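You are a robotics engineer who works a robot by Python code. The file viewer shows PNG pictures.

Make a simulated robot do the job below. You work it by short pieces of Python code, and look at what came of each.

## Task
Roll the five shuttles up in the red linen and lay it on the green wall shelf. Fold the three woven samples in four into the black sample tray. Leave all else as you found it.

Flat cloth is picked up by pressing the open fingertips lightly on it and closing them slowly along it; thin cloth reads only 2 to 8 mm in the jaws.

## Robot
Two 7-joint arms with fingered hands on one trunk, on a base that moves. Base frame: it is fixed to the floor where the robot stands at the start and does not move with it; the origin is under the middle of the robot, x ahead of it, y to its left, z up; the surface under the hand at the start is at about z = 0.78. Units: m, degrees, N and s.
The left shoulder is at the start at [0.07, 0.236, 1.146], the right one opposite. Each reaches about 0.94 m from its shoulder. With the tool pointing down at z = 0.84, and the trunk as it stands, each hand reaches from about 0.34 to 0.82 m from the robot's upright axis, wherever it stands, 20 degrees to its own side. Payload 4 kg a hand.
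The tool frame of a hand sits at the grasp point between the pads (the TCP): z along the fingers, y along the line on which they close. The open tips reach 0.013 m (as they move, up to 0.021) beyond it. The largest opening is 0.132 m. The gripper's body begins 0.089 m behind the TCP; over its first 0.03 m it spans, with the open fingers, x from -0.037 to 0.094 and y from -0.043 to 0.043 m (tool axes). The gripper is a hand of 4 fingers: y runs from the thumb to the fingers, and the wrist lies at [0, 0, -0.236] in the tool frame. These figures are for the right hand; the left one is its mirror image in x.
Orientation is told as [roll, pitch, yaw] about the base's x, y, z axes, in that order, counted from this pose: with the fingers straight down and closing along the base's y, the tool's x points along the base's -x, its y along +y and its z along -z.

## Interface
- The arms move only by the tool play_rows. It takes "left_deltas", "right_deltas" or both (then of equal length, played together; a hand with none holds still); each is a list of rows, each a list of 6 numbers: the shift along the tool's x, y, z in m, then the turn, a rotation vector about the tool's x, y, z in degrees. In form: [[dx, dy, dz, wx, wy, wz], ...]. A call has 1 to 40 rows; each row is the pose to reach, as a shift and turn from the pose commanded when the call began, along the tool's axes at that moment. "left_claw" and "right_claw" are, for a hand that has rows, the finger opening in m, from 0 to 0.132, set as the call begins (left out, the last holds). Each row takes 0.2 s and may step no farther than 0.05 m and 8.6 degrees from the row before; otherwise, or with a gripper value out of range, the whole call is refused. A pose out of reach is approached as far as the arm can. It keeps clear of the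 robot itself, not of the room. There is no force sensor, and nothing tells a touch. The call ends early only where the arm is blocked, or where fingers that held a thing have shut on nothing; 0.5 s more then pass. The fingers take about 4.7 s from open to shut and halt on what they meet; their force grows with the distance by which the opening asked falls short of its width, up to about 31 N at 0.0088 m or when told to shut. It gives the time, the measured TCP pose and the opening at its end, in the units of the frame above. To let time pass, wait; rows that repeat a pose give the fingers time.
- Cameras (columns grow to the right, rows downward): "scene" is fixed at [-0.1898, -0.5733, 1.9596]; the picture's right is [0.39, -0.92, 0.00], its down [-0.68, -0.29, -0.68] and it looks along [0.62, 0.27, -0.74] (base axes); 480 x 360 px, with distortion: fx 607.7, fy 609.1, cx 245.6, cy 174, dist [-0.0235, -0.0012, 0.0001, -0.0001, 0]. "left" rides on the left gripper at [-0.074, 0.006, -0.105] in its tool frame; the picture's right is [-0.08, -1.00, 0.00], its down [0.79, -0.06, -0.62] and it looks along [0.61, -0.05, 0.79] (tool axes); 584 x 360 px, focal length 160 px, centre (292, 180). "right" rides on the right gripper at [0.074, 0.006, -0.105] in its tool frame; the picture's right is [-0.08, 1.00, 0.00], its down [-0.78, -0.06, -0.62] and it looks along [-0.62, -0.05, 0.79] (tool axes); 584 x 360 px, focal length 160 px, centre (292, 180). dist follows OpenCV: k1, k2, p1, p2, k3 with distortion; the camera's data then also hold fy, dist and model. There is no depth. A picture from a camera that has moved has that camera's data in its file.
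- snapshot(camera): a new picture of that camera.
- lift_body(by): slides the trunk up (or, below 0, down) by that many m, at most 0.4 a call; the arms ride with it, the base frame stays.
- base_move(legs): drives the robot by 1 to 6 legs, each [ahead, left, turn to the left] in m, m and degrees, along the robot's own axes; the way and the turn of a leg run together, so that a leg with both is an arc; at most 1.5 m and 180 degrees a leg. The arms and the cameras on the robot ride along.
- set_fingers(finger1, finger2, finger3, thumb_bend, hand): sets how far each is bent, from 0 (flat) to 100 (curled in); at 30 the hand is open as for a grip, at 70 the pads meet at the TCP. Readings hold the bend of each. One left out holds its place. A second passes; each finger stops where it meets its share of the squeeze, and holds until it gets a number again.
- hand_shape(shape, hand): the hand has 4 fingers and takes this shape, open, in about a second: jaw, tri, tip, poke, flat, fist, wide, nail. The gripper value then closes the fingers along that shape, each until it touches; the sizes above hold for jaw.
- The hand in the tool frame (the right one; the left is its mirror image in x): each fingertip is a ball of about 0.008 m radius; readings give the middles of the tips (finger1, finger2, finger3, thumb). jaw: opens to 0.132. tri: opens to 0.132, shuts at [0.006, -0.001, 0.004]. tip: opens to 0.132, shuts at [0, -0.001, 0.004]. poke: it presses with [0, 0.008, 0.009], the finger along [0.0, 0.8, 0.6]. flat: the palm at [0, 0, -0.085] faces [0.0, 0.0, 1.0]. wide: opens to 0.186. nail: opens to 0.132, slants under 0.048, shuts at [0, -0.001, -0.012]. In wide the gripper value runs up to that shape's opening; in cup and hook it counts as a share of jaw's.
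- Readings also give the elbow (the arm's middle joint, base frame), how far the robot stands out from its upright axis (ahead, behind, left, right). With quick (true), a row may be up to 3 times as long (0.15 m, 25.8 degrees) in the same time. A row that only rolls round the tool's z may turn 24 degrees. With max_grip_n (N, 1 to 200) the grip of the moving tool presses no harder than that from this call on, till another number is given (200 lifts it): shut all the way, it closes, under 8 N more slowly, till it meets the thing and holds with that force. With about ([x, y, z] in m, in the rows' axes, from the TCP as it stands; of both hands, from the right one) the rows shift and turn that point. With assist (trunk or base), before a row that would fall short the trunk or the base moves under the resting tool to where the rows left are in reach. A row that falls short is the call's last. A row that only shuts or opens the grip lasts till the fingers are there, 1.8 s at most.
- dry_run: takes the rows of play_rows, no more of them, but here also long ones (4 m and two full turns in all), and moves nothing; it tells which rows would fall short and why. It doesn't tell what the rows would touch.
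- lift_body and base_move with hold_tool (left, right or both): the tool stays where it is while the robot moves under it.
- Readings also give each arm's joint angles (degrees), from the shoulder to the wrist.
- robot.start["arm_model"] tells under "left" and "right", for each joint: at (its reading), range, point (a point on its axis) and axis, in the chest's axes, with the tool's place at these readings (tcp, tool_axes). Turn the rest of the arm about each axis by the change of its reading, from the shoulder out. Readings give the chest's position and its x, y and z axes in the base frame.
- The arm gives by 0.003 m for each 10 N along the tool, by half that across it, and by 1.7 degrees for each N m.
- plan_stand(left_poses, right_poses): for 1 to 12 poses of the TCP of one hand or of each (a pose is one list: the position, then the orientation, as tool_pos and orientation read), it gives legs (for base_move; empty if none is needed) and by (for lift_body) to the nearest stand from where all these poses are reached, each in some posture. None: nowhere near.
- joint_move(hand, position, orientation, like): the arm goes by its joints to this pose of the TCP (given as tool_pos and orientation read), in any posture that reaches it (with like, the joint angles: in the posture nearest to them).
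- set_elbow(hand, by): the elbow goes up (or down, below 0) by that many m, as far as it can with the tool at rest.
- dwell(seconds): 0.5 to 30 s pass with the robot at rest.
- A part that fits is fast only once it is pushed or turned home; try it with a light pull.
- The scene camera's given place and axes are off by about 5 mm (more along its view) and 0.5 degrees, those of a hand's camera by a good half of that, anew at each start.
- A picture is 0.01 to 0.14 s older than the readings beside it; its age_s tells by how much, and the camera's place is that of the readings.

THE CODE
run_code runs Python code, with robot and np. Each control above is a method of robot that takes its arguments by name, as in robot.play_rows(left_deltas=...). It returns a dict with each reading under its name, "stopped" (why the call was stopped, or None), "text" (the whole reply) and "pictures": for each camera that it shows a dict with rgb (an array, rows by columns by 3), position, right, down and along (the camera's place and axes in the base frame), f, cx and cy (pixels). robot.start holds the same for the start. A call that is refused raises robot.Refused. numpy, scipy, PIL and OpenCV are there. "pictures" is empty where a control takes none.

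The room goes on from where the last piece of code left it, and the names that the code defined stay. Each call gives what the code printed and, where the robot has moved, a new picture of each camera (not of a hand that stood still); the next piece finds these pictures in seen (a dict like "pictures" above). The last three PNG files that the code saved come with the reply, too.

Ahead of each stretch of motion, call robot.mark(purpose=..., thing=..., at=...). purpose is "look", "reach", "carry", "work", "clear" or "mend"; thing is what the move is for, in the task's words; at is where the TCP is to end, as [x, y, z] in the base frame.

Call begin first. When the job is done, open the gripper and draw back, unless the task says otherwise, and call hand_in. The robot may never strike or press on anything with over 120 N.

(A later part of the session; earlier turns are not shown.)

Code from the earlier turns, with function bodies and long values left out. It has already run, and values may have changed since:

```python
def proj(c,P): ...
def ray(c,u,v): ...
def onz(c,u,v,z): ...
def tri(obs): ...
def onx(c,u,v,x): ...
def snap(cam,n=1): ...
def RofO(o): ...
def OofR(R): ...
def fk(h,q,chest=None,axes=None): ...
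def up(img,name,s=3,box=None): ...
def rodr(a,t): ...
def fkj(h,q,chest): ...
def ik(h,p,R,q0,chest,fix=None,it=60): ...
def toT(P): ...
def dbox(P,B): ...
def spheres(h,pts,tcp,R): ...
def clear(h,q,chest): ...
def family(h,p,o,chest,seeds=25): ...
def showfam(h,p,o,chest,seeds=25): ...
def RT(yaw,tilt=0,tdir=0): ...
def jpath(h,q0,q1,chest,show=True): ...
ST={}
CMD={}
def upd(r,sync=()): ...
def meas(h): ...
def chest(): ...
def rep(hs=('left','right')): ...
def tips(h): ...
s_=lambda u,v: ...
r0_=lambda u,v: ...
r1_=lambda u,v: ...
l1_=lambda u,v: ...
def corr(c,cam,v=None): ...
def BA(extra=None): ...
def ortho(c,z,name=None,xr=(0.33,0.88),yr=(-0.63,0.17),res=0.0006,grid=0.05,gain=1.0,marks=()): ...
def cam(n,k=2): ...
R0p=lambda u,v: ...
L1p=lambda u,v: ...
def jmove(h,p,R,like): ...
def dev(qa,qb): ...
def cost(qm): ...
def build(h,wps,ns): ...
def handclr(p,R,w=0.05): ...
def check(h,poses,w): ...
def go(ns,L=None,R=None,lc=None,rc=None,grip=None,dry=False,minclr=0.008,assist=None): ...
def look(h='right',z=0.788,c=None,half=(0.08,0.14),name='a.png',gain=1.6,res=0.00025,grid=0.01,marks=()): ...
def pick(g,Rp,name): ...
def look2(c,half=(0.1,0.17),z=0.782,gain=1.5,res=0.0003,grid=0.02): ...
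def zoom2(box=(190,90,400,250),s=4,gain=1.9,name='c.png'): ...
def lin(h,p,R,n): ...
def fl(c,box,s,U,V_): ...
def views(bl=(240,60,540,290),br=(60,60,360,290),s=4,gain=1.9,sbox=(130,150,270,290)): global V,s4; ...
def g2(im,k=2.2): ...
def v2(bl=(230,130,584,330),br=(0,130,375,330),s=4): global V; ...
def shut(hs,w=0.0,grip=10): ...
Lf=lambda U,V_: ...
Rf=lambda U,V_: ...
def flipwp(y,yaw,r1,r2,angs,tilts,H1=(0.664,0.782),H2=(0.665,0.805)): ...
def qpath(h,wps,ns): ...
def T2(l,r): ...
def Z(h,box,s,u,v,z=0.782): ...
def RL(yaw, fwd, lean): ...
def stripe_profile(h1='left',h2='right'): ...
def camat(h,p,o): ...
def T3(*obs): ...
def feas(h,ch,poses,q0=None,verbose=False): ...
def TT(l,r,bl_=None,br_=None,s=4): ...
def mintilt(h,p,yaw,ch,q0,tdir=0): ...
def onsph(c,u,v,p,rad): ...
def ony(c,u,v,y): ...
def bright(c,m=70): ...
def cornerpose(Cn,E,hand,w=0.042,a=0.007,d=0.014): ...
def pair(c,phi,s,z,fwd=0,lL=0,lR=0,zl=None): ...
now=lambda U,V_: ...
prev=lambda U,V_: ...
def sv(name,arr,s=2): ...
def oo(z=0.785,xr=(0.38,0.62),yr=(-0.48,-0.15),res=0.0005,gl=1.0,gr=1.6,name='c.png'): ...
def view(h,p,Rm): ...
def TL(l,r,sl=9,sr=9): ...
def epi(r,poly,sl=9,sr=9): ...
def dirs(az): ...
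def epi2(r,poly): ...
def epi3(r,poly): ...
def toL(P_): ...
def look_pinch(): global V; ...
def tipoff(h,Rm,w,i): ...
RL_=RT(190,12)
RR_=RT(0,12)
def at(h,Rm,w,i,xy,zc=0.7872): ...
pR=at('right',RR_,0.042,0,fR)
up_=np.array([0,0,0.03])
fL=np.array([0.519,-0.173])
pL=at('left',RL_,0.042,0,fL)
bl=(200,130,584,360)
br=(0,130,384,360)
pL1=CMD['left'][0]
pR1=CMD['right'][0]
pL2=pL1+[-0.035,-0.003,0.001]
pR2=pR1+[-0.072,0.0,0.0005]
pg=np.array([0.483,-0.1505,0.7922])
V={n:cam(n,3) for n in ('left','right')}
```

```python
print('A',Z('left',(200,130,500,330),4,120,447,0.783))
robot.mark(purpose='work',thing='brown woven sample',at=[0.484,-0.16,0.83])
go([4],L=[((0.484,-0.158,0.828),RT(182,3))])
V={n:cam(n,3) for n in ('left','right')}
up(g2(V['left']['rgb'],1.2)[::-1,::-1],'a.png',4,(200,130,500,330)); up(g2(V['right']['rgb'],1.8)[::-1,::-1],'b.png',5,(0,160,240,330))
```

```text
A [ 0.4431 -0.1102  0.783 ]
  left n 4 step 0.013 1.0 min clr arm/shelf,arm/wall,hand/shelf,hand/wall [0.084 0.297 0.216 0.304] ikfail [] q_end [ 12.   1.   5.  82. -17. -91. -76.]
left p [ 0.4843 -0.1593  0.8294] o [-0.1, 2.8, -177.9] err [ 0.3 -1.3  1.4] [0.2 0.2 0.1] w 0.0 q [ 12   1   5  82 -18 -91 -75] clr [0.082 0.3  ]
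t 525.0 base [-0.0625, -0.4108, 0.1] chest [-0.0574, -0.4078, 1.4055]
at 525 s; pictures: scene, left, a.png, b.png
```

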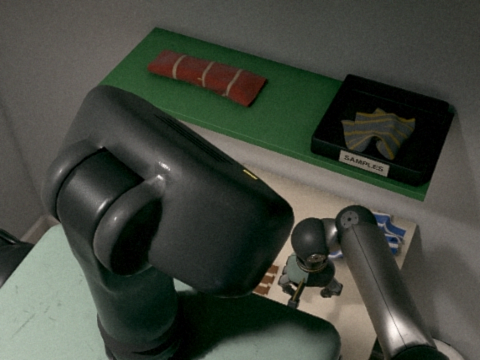

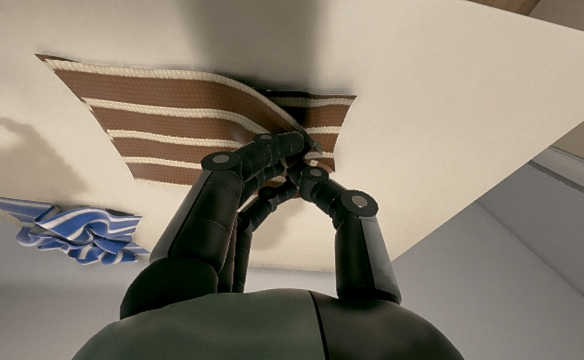

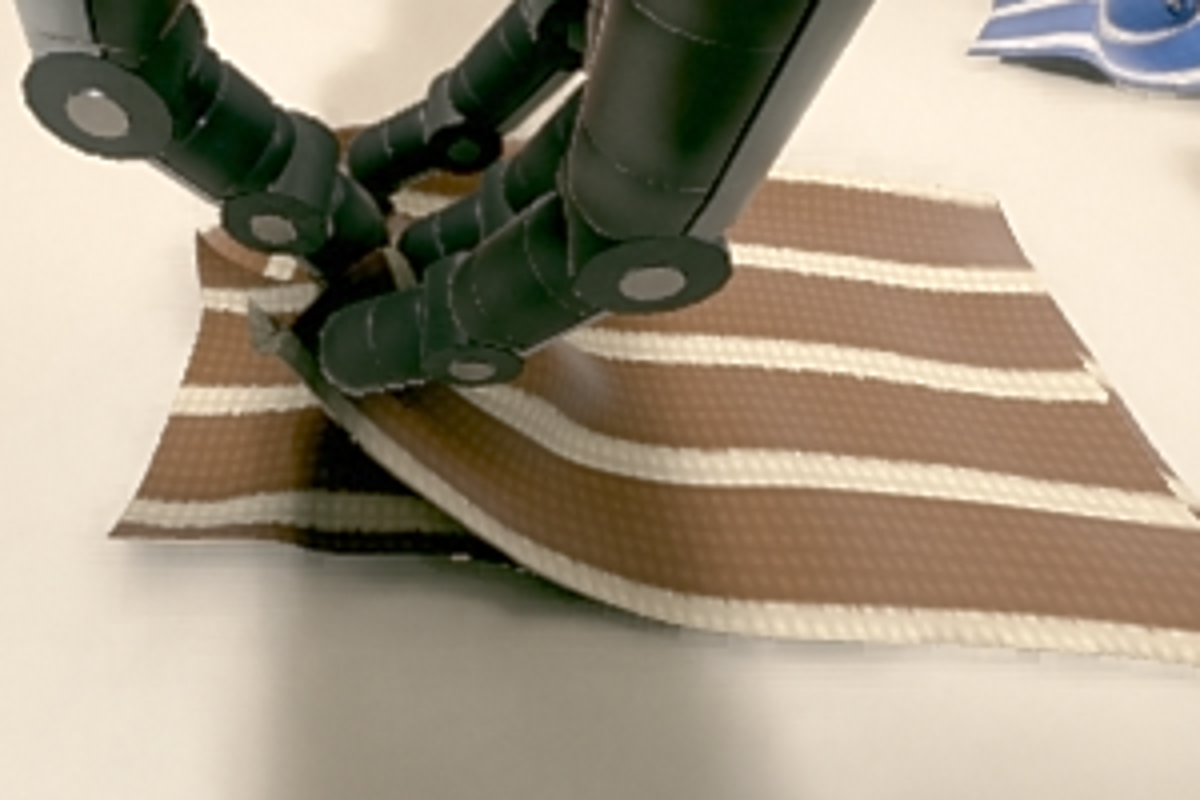

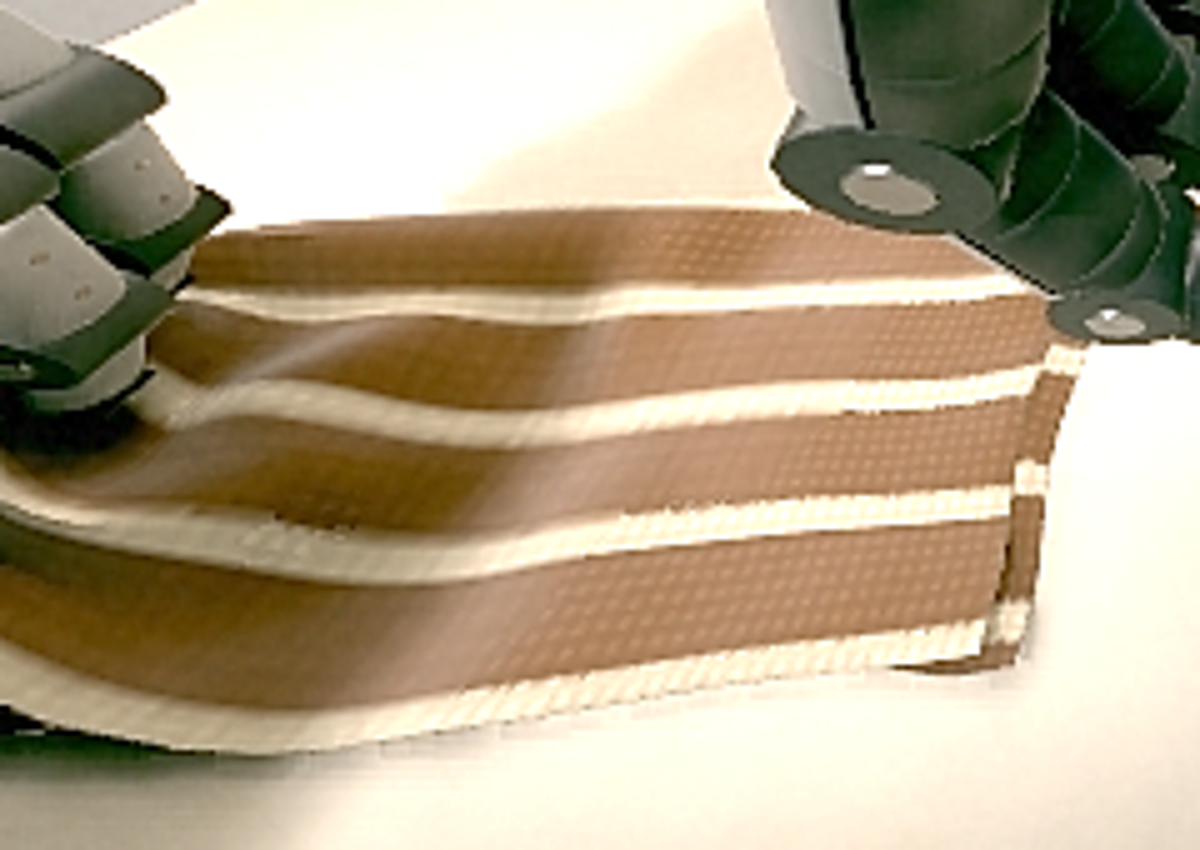

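```python
robot.mark(purpose='mend',thing='brown woven sample',at=[0.480,-0.132,0.799])
go([4],L=[((0.479,-0.134,0.799),RT(182,1))])
robot.mark(purpose='clear',thing='brown woven sample',at=[0.485,-0.33,0.85])
go([6,3,15],L=[((0.479,-0.122,0.80),RT(182,1)),((0.48,-0.125,0.835),RT(186,3)),((0.487,-0.335,0.84),RT(268,2))],
   R=[((0.478,-0.48,0.875),RT(3,12,10)),((0.476,-0.505,0.882),RT(6,13,15)),((0.47,-0.585,0.90),RT(20,16,40))],lc=0.046)
V={n:cam(n,3) for n in ('left','right')}
up(g2(V['left']['rgb'],1.2)[::-1,::-1],'a.png',4,(150,90,450,330)); up(g2(V['right']['rgb'],1.8)[::-1,::-1],'b.png',4,(0,120,300,360))
oo(z=0.785,xr=(0.38,0.62),yr=(-0.43,-0.07),res=0.0006)
```

```text
left n 4 step 0.013 0.7 min clr arm/shelf,arm/wall,hand/shelf,hand/wall [0.085 0.301 0.221 0.305] ikfail [] q_end [ 13.   2.   7.  76. -18. -88. -77.]
left p [ 0.4794 -0.1343  0.8003] o [0.1, 0.9, -177.9] err [ 0.4 -0.3  1.3] [-0.1  0.1  0.1] w 0.0 q [ 13   2   7  76 -18 -88 -77] clr [0.096 0.303]
t 526.2 base [-0.0625, -0.4107, 0.1] chest [-0.0573, -0.4076, 1.4055]
  left n 24 step 0.021 7.7 min clr arm/shelf,arm/wall,hand/shelf,hand/wall [0.066 0.289 0.198 0.28 ] ikfail [] q_end [ 18.  -6. -24.  74.  29. -92.  -6.]
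  right n 24 step 0.009 1.3 min clr arm/shelf,arm/wall,hand/shelf,hand/wall [0.07  0.308 0.154 0.29 ] ikfail [] q_end [ 31.  34. -38.  93. -80. -43.   7.]
left p [ 0.4867 -0.3358  0.8399] o [1.8, 0.4, -91.9] err [-0.3 -0.8 -0.1] [0.3 0.2 0.1] w 0.045 q [ 18  -6 -24  75  28 -92  -5] clr [0.066 0.29 ]
right p [ 0.4697 -0.5864  0.8997] o [5.8, -15.2, 19.0] err [-0.3 -1.4 -0.3] [ 0.2 -0.1 -0.2] w 0.0421 q [ 40  40 -55  95 -71 -35  12] clr [0.103 0.314]
t 532.0 base [-0.0625, -0.4107, 0.1] chest [-0.0573, -0.4097, 1.4048]
at 532 s; pictures: scene, right, left, a.png, b.png, c.png
```

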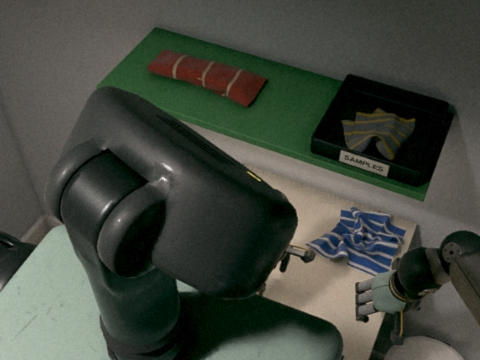

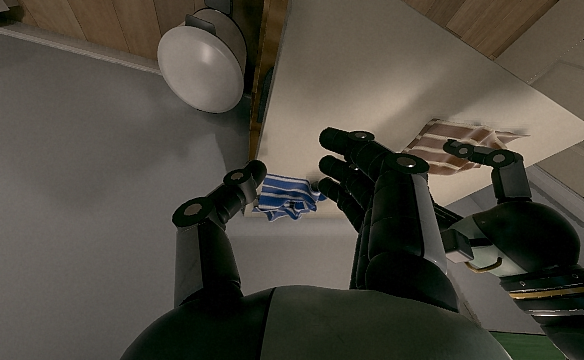

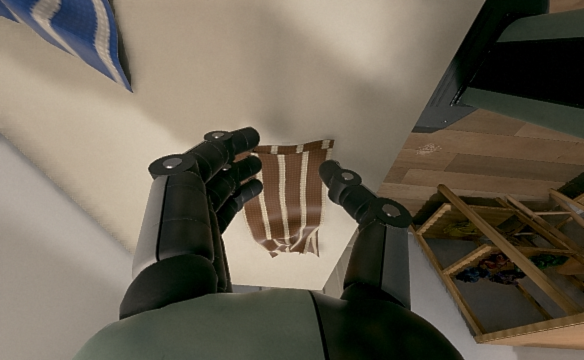

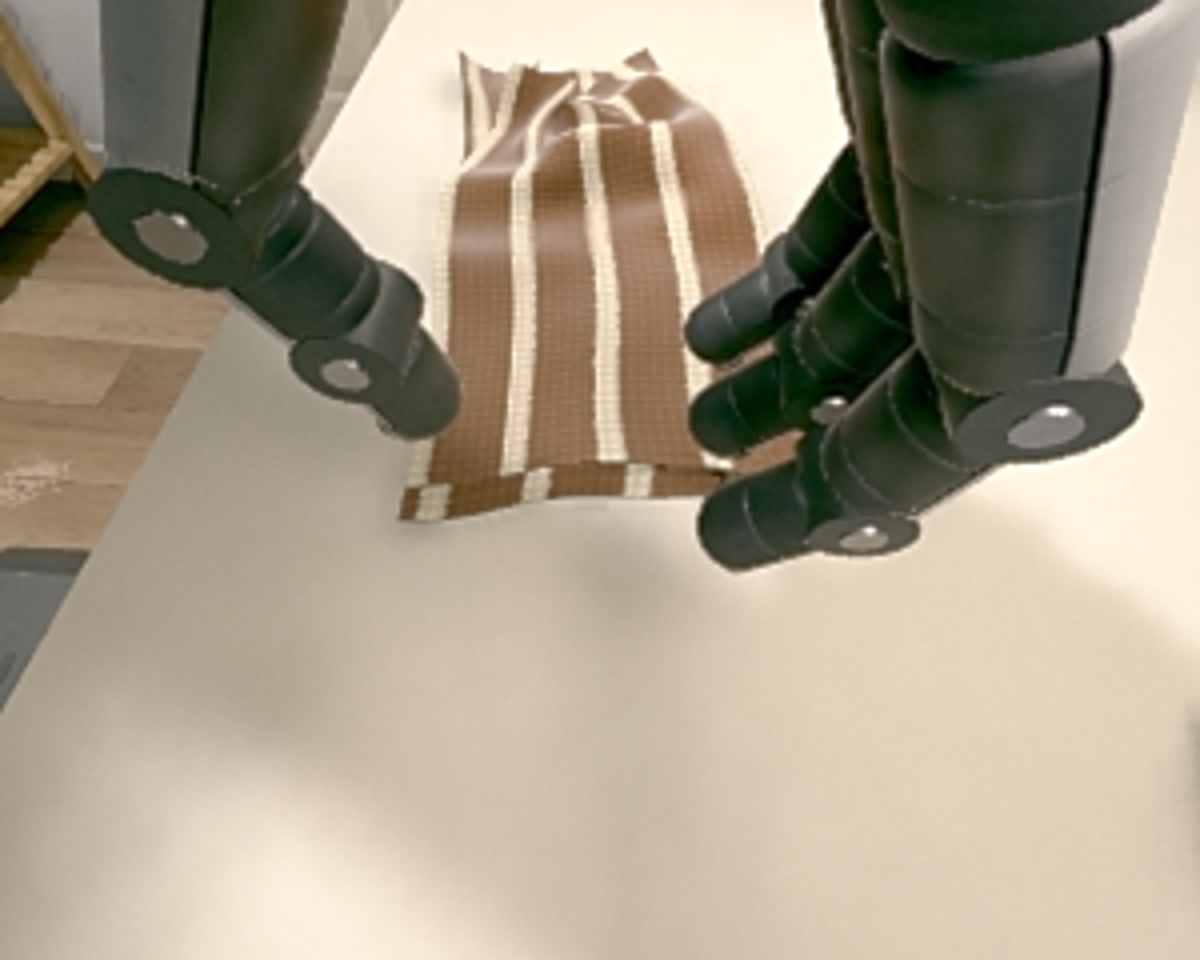

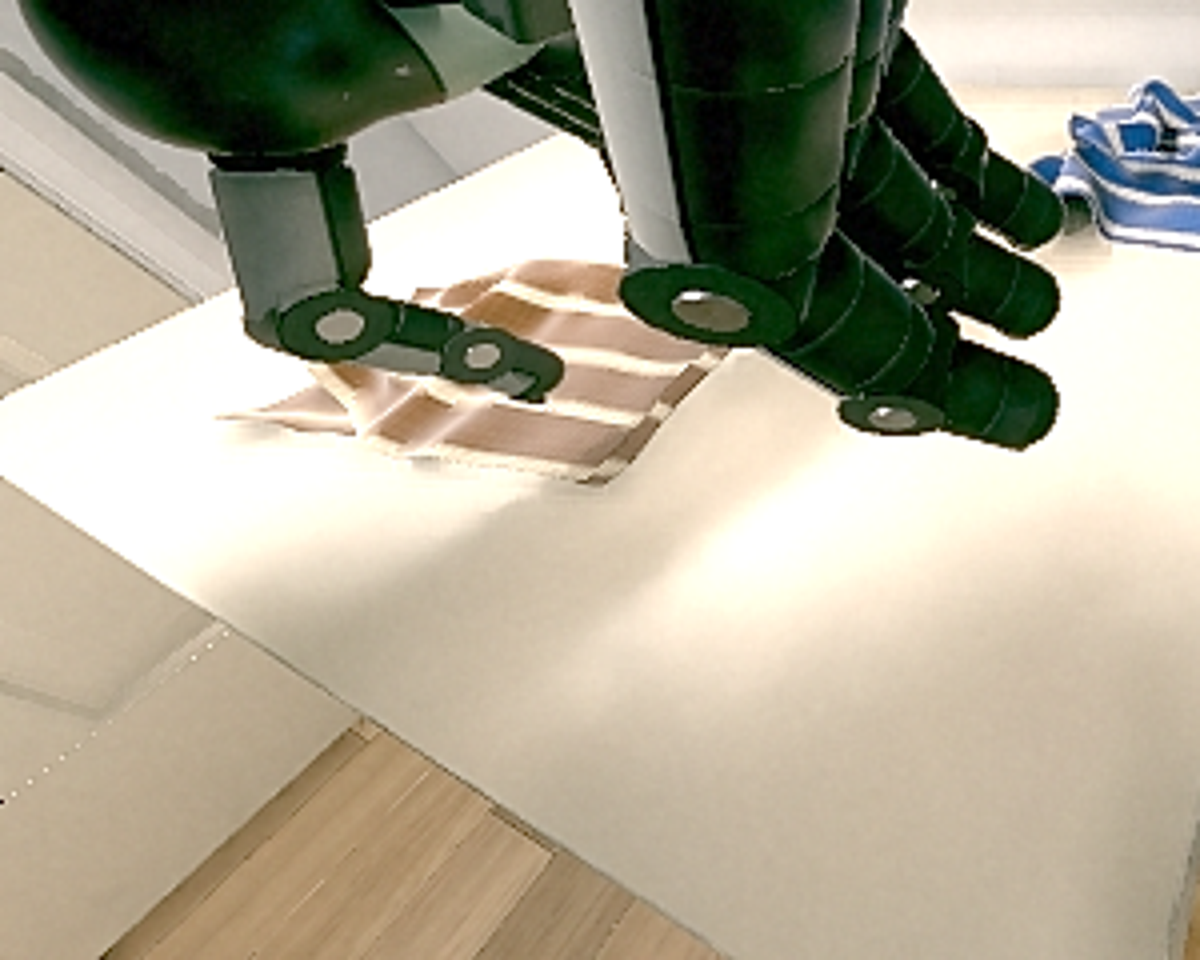

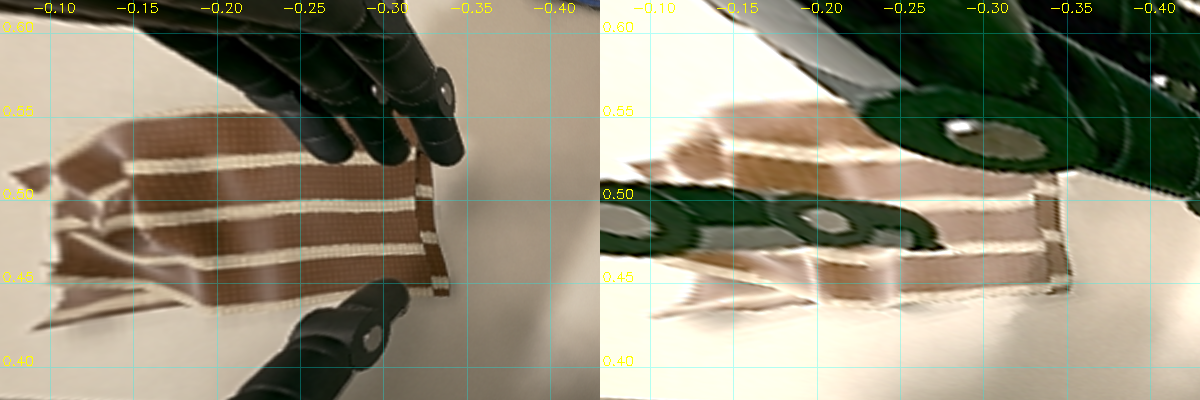

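```python
pg=np.array([0.496,-0.3035,0.7915])
robot.mark(purpose='reach',thing='brown woven sample',at=pg.round(3).tolist())
go([4,3],L=[(pg+[0,0,0.012],RT(271,0)),(pg,RT(271,0))],lc=0.051)
shut(['left'],0.0,10)
robot.mark(purpose='work',thing='brown woven sample',at=[0.496,-0.295,0.83])
go([4],L=[((0.496,-0.297,0.83),RT(271,6,-70))])
V={n:cam(n,3) for n in ('left','right')}
up(g2(V['left']['rgb'],1.2)[::-1,::-1],'a.png',4,(150,90,450,330)); up(g2(V['right']['rgb'],1.5)[::-1,::-1],'b.png',7,(40,150,210,270))
```

```text
left n 7 step 0.017 1.2 min clr arm/shelf,arm/wall,hand/shelf,hand/wall [0.066 0.278 0.204 0.275] ikfail [] q_end [ 20.  -8. -15.  64.  25. -85.  -7.]
left p [ 0.4966 -0.305   0.7942] o [0.2, -0.1, -89.2] err [ 0.6 -1.5  2.7] [-0.1 -0.2 -0.2] w 0.0496 q [ 20  -8 -15  64  25 -85  -7] clr [0.081 0.279]
t 533.9 base [-0.0625, -0.4107, 0.1] chest [-0.0581, -0.4102, 1.4049]
left p [ 0.497  -0.3052  0.7945] o [0.2, -0.1, -89.3] err [ 1.  -1.7  3. ] [-0.1 -0.2 -0.3] w 0.0 q [ 20  -8 -15  64  25 -85  -7] clr [0.08  0.278]
t 536.8 base [-0.0625, -0.4107, 0.1] chest [-0.058, -0.4102, 1.4048]
[[-0.023, 0.0001, 0.0042], [-0.0005, 0.0058, 0.0059], [0.0229, 0.001, 0.0046], [0.0003, -0.0132, 0.0033]]
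  left n 4 step 0.013 2.1 min clr arm/shelf,arm/wall,hand/shelf,hand/wall [0.066 0.279 0.204 0.276] ikfail [] q_end [ 16.  -8. -10.  75.  24. -90. -11.]
left p [ 0.4957 -0.2976  0.8301] o [2.0, -5.5, -89.1] err [-0.3 -0.6  0.1] [ 0.2 -0.   0. ] w 0.0 q [ 16  -8 -10  76  24 -90 -11] clr [0.065 0.283]
t 538.2 base [-0.0625, -0.4107, 0.1] chest [-0.0571, -0.4096, 1.4048]
at 538 s; pictures: scene, left, a.png, b.png
```

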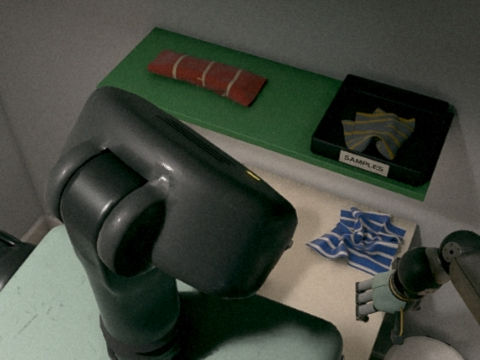

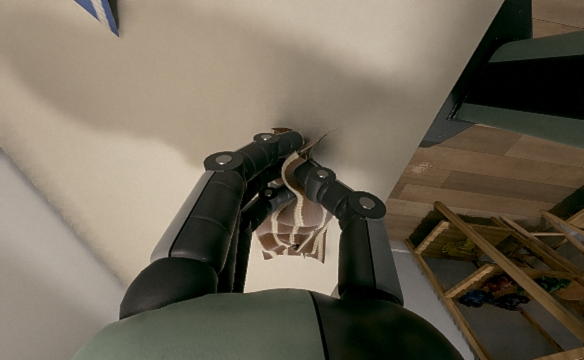

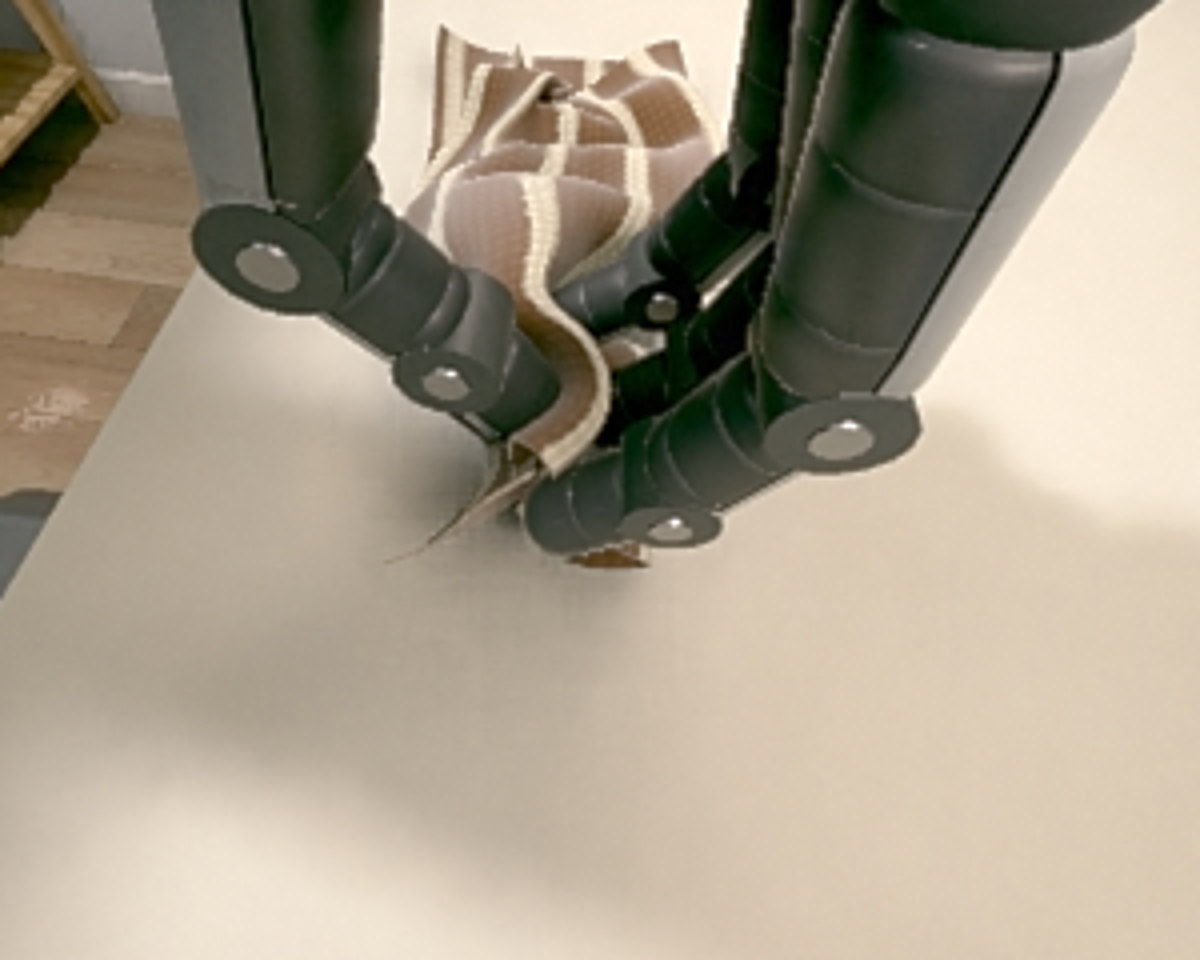

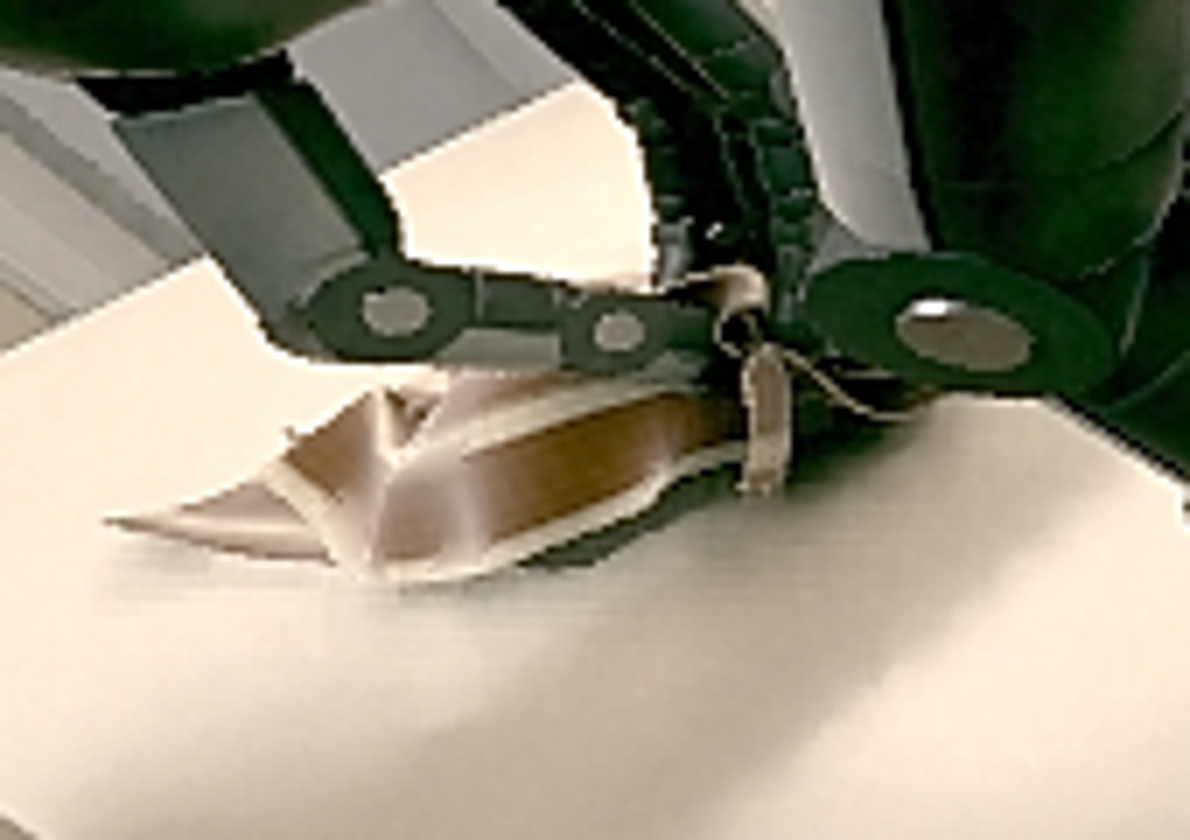

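```python
robot.mark(purpose='work',thing='brown woven sample',at=[0.487,-0.125,0.825])
go([4,4,3],L=[((0.494,-0.26,0.872),RT(271,24,-85)),((0.491,-0.205,0.892),RT(271,44,-88)),((0.489,-0.165,0.882),RT(271,56,-88))],
   R=[((0.47,-0.55,0.89),RT(21,16,40)),((0.47,-0.49,0.88),RT(23,16,42)),((0.465,-0.45,0.875),RT(25,17,45))])
V={n:cam(n,3) for n in ('left','right')}
up(g2(V['left']['rgb'],1.2)[::-1,::-1],'a.png',4,(150,90,450,330)); up(g2(V['right']['rgb'],1.5)[::-1,::-1],'b.png',5,(0,100,240,290))
```

```text
left n 11 step 0.018 6.0 min clr arm/shelf,arm/wall,hand/shelf,hand/wall [0.06  0.282 0.15  0.278] ikfail [] q_end [  37.   -8.   61.   59.   12. -114.  -52.]
  right n 11 step 0.017 1.0 min clr arm/shelf,arm/wall,hand/shelf,hand/wall [0.088 0.313 0.154 0.29 ] ikfail [] q_end [ 43.  24. -62.  87. -68. -42.  12.]
left p [ 0.4903 -0.1637  0.8815] o [1.6, -55.8, -90.0] err [ 1.3  1.3 -0.5] [ 0.2 -0.1 -0.1] w 0.0 q [ 51  32 -61  26 -80  35  68] clr [0.059 0.292]
right p [ 0.466  -0.4513  0.8748] o [6.0, -16.1, 24.2] err [ 1.  -1.3 -0.2] [ 0.1 -0.1  0. ] w 0.0421 q [ 42  24 -62  87 -68 -42  11] clr [0.094 0.321]
t 543.6 base [-0.0625, -0.4107, 0.1] chest [-0.0567, -0.4071, 1.4049]
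at 544 s; pictures: scene, right, left, a.png, b.png
```

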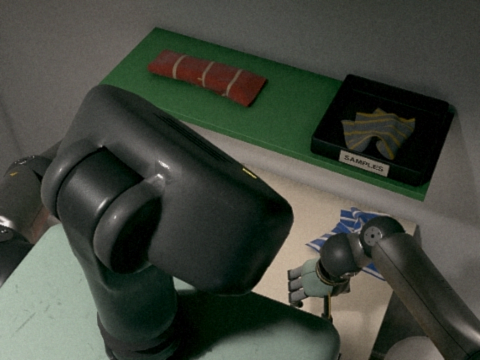

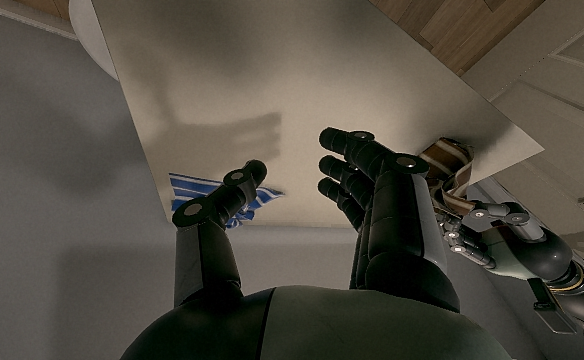

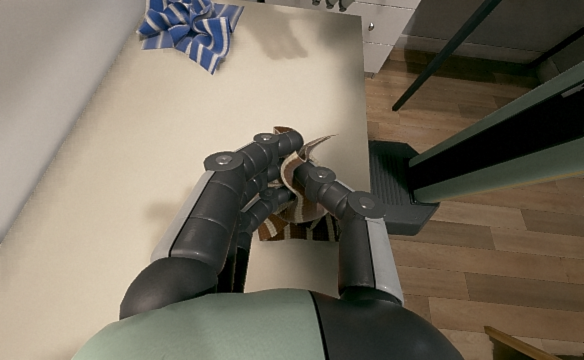

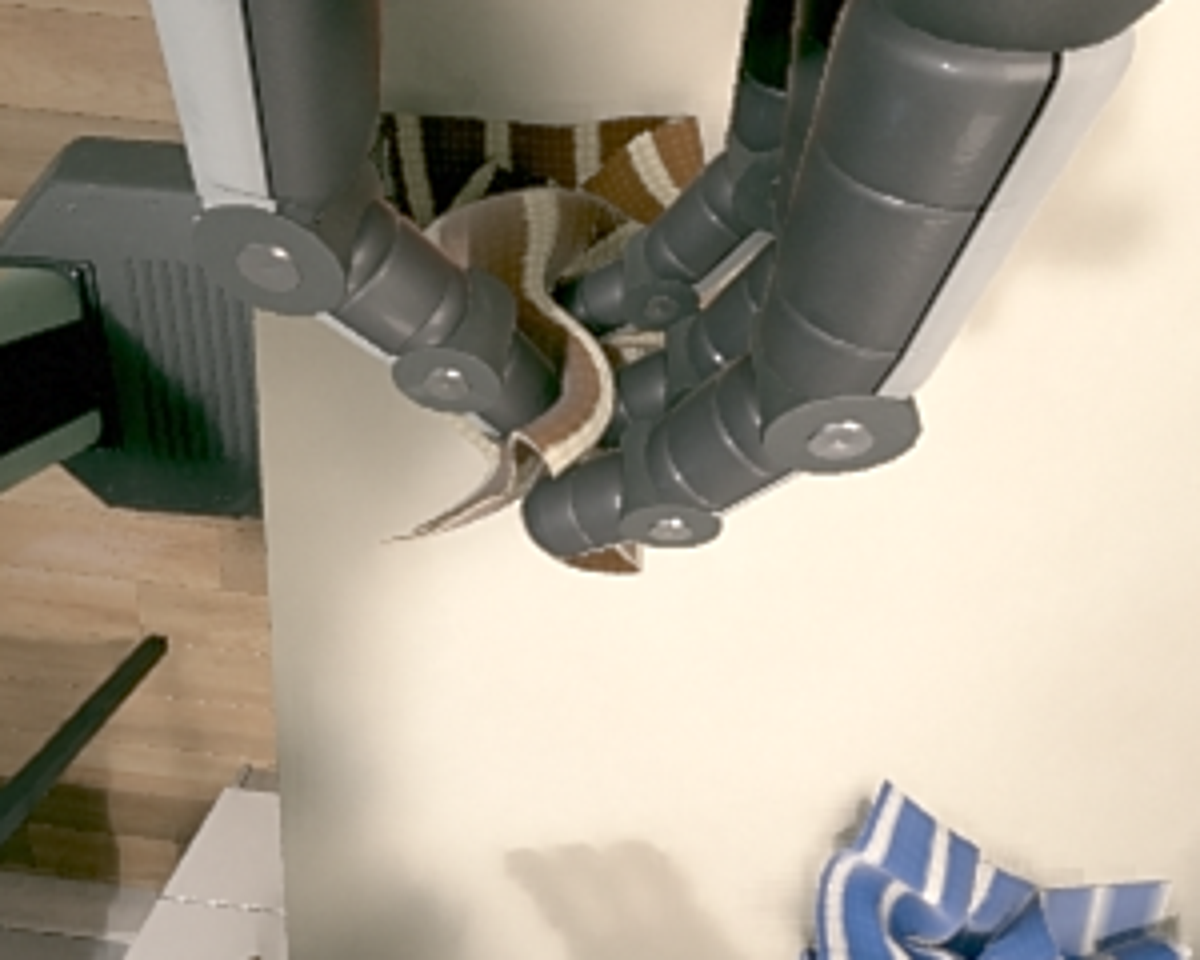

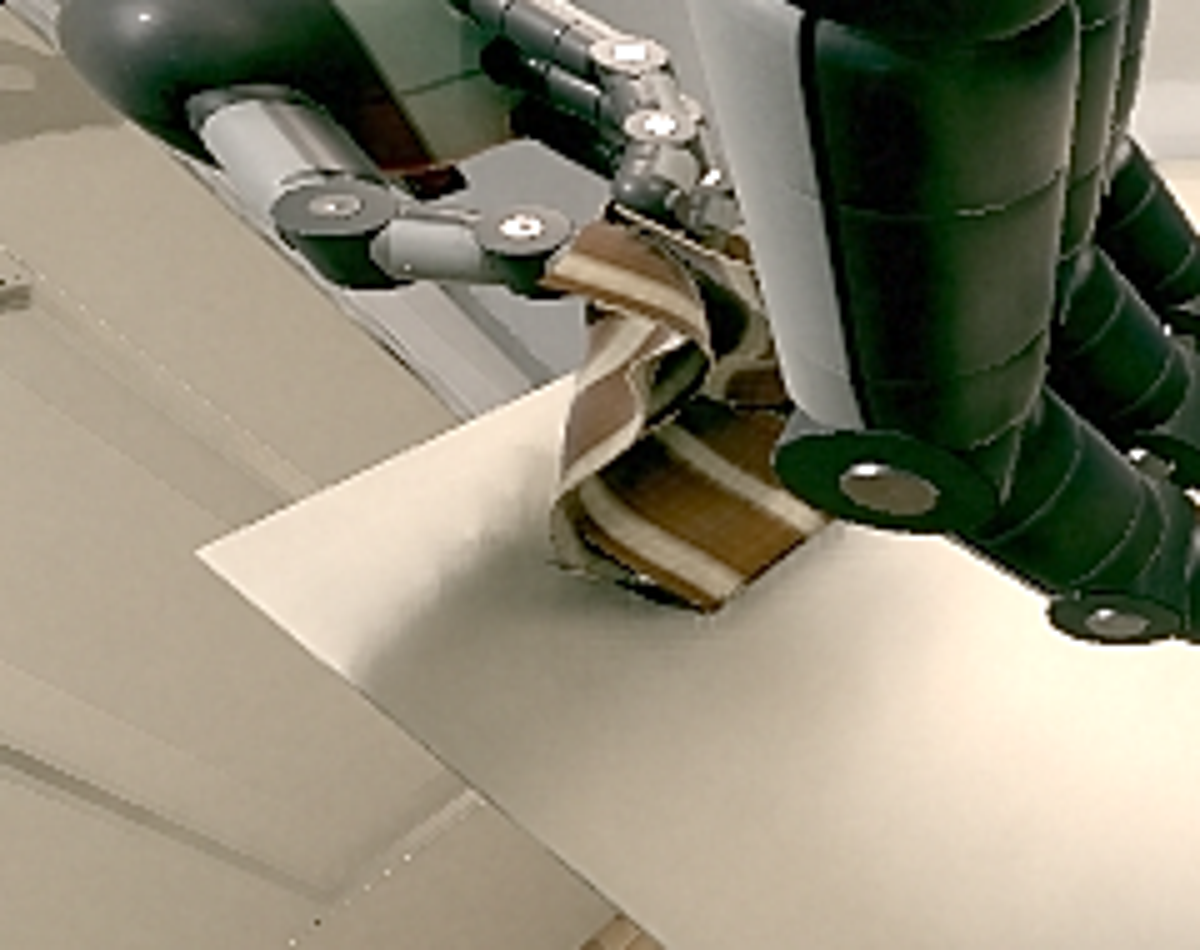

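```python
bl=(150,90,450,330); br=(0,100,240,290)
for nm,uv in [('end near',(385,116)),('end far',(697,117))]: print(nm,Z('left',bl,4,*uv,0.784))
for nm,uv,z in [('fold near',(715,607),0.79),('fold mid',(830,525),0.79),('edge',(555,560),0.785)]: print(nm,Z('right',br,5,*uv,z))
cR=V['right']
for nm,uv in [('bulge',(552,510)),('bulge2',(640,420)),('kink',(712,355)),('corner',(543,283))]:
    c_,a,b=fl(cR,br,5,*uv); o=np.array(c_['position']); d=ray(c_,a,b); d=d[1] if isinstance(d,tuple) else d
    print(nm,[(o+d*(x-o[0])/d[0]).round(3).tolist() for x in(0.44,0.455,0.47)])
print(ST['left_elbow'])
```

```text
end near [ 0.4222 -0.111   0.784 ]
end far [ 0.5207 -0.1053  0.784 ]
fold near [ 0.4341 -0.2061  0.79  ]
fold mid [ 0.4705 -0.2082  0.79  ]
edge [ 0.4318 -0.1067  0.785 ]
bulge [[0.44, -0.115, 0.804], [0.455, -0.022, 0.767], [0.47, 0.071, 0.73]]
bulge2 [[0.44, -0.255, 0.867], [0.455, -0.196, 0.845], [0.47, -0.136, 0.824]]
kink [[0.44, -0.314, 0.892], [0.455, -0.269, 0.877], [0.47, -0.224, 0.861]]
corner [[0.44, -0.269, 0.904], [0.455, -0.214, 0.892], [0.47, -0.158, 0.879]]
[0.258, -0.0121, 1.2221]
at 544 s; pictures: none, as the robot has not moved
```

```python
Lw=[((0.482,-0.14,0.872),RT(272,72,-86)),((0.476,-0.122,0.85),RT(272,86,-86))]
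ok=go([4,4],L=Lw,dry=True)
```

```text
left n 8 step 0.010 5.3 min clr arm/shelf,arm/wall,hand/shelf,hand/wall [0.061 0.291 0.175 0.292] ikfail [4, 5, 6, 7] q_end [ 40.  27. -90.   8.  -0. 101. 128.]
DRY: left hand would fall short: row 6, 7, 8 (row 6: the arm is stretched; short by 0.012 m and 5.0 degrees; the last pose is in reach with the trunk moved by -0.15 m; with assist the robot looks for a place from which the rows are in reach)
left fingertips at the last pose, as now bent (base frame): [[0.476, -0.13, 0.873], [0.484, -0.128, 0.851], [0.475, -0.125, 0.828], [0.465, -0.127, 0.85]]
at 544 s; pictures: scene
```

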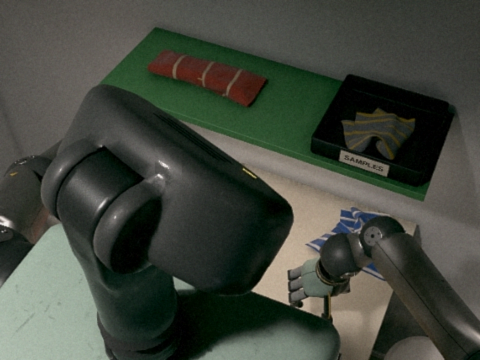

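```python
r=upd(robot.set_fingers(finger1=64,finger3=60,hand='left'))
r=upd(robot.lift_body(by=-0.08,hold_tool='both')); rep(); print(ST['left_fingertips'])
go([4,4],L=Lw)
V={n:cam(n,3) for n in ('left','right')}
up(g2(V['left']['rgb'],1.2)[::-1,::-1],'a.png',4,(150,40,450,280)); up(g2(V['right']['rgb'],1.5)[::-1,::-1],'b.png',7,(40,110,210,260))
```

```text
left p [ 0.4893 -0.164   0.8827] o [1.6, -55.8, -90.0] err [0.3 1.  0.7] [ 0.2 -0.1 -0.1] w 0.02 q [ 41  43 -38  55 -84  21  85] clr [0.077 0.297]
right p [ 0.4658 -0.4517  0.8758] o [6.1, -16.2, 24.2] err [ 0.8 -1.7  0.8] [ 0.2 -0.2  0.1] w 0.0421 q [ 48  24 -58  95 -84 -40  27] clr [0.089 0.322]
t 546.8 base [-0.0625, -0.4107, 0.1] chest [-0.0572, -0.4071, 1.3261]
[[-0.0232, 0.0173, 0.0049], [0.0005, 0.0098, 0.0062], [0.0238, 0.0243, 0.0046], [0.0001, -0.0085, 0.0031]]
  left n 8 step 0.010 5.3 min clr arm/shelf,arm/wall,hand/shelf,hand/wall [0.081 0.297 0.175 0.292] ikfail [] q_end [ 49.  30. -98.  12. -29. 104. 106.]
left p [ 0.4767 -0.1208  0.8495] o [26.2, -85.4, -112.4] err [ 0.7  1.2 -0.5] [ 0.1 -0.  -0.1] w 0.0199 q [ 48  30 -97  12 -27 104 107] clr [0.198 0.314]
t 548.9 base [-0.0625, -0.4107, 0.1] chest [-0.057, -0.4071, 1.3247]
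at 549 s; pictures: scene, left, a.png, b.png
```

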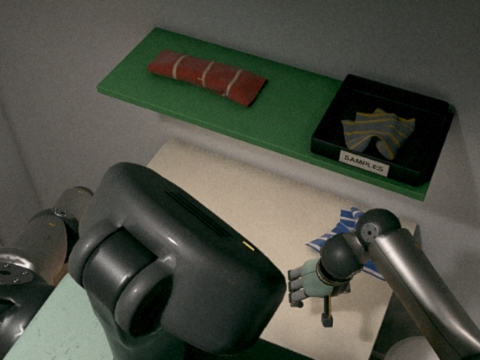

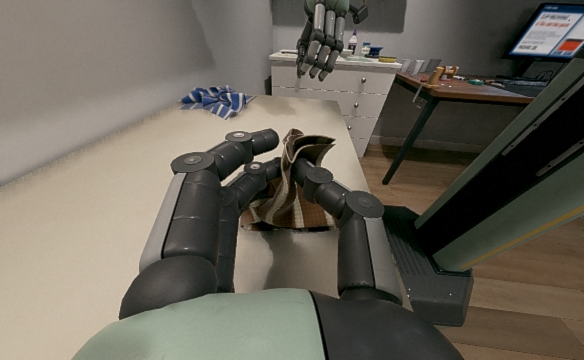

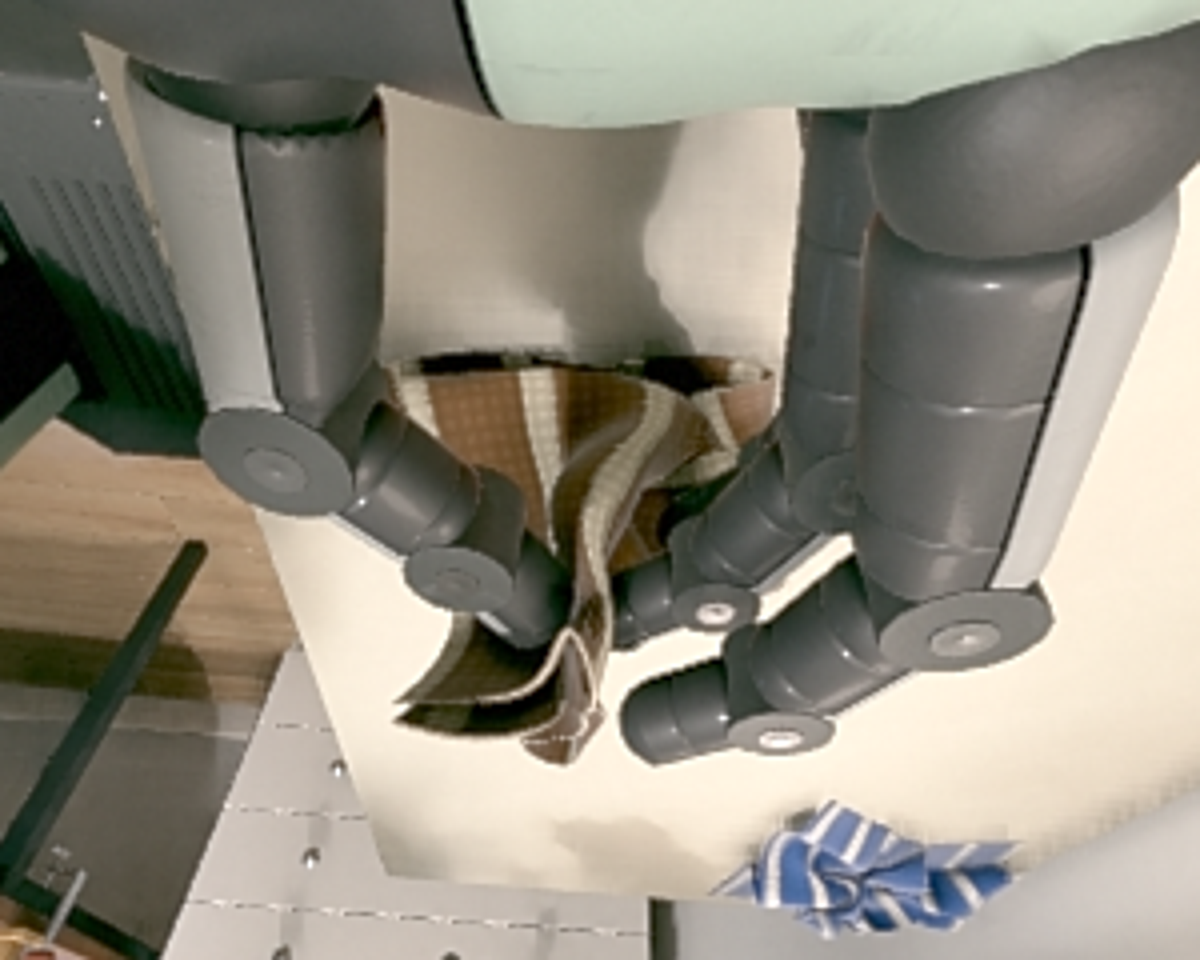

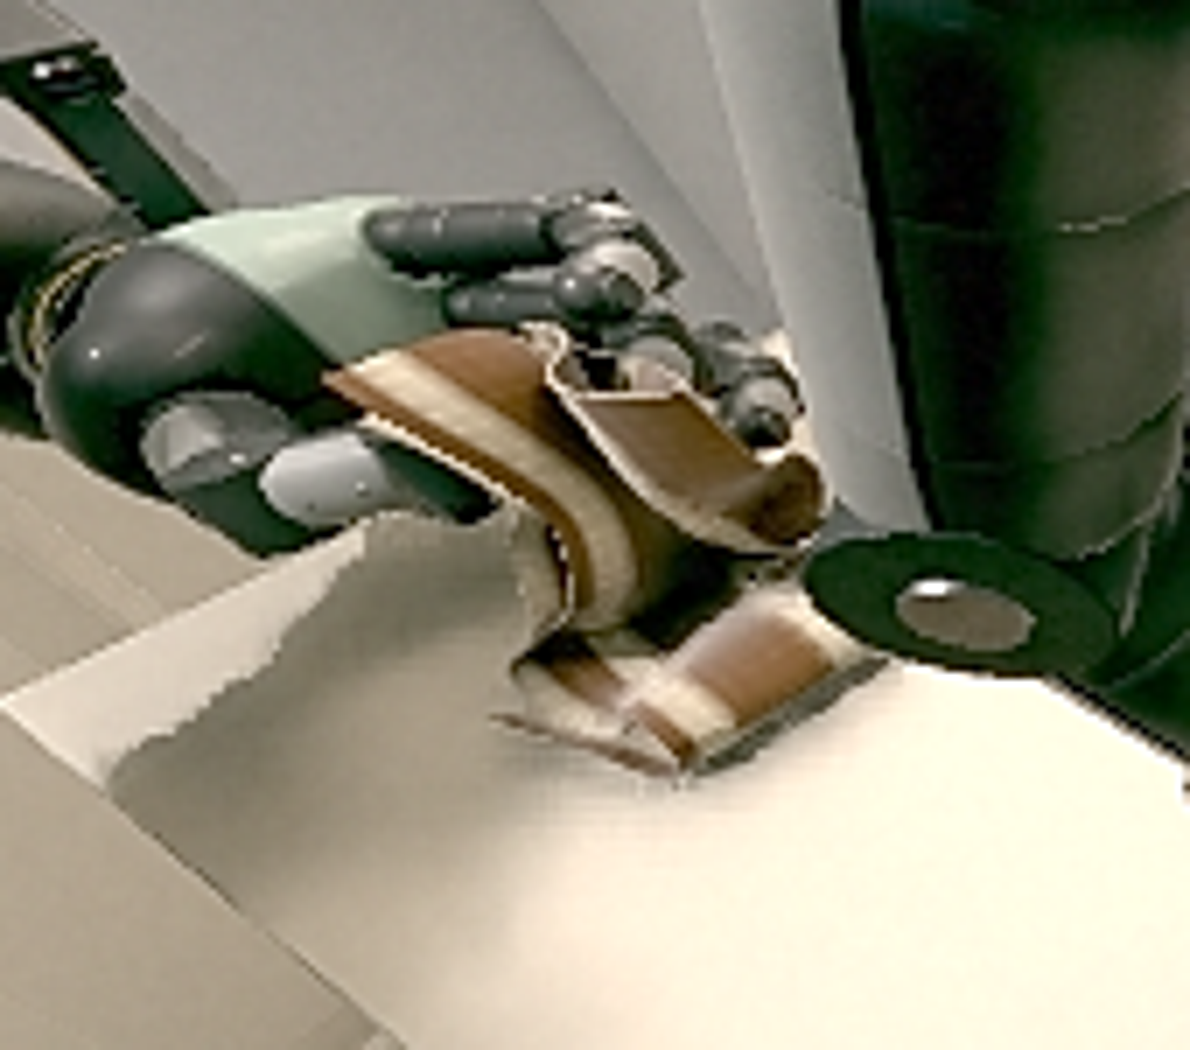

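```python
print([Z('left',(150,40,450,280),4,*uv,0.784) for uv in((385,360),(775,365))],[Z('right',(40,110,210,260),7,*uv,0.787) for uv in((690,770),(880,655),(492,717))])
Lw=[((0.479,-0.145,0.89),RT(272,84,-86)),((0.481,-0.19,0.895),RT(272,86,-86)),((0.480,-0.182,0.868),RT(272,88,-86))]
Rw=[((0.467,-0.43,0.872),RT(20,20,55)),((0.47,-0.40,0.868),RT(14,24,65)),((0.472,-0.375,0.865),RT(10,28,75))]
robot.mark(purpose='work',thing='brown woven sample',at=[0.48,-0.182,0.868])
go([3,3,3],L=Lw,R=Rw)
V={n:cam(n,3) for n in ('left','right')}
bl=(150,40,450,280); br=(20,130,240,310)
up(g2(V['left']['rgb'],1.2)[::-1,::-1],'a.png',4,bl); up(g2(V['right']['rgb'],1.5)[::-1,::-1],'b.png',5,br)
```

```text
[array([ 0.4251, -0.1122,  0.784 ]), array([ 0.5224, -0.1045,  0.784 ])] [array([ 0.4349, -0.188 ,  0.787 ]), array([ 0.475 , -0.1972,  0.787 ]), array([ 0.4304, -0.1094,  0.787 ])]
  left n 9 step 0.021 1.0 min clr arm/shelf,arm/wall,hand/shelf,hand/wall [0.127 0.295 0.199 0.3  ] ikfail [] q_end [ 53.  28. -97.  19. -57.  99.  81.]
  right n 9 step 0.011 3.2 min clr arm/shelf,arm/wall,hand/shelf,hand/wall [0.067 0.307 0.177 0.298] ikfail [] q_end [ 44.  19. -54.  86. -73. -30.  29.]
left p [ 0.4799 -0.1836  0.8681] o [42.5, -86.7, -128.5] err [-0.1 -1.6  0.1] [ 0.4 -0.2  0. ] w 0.0199 q [ 50  35 -88  31 -50  88  89] clr [0.169 0.309]
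right p [ 0.4731 -0.3765  0.8654] o [25.9, -11.6, 7.3] err [ 1.1 -1.5  0.4] [ 0.2 -0.1 -0. ] w 0.0421 q [ 48  22 -60  87 -68 -27  31] clr [0.071 0.309]
t 551.9 base [-0.0625, -0.4107, 0.1] chest [-0.057, -0.4072, 1.3251]
at 552 s; pictures: scene, right, left, a.png, b.png
```

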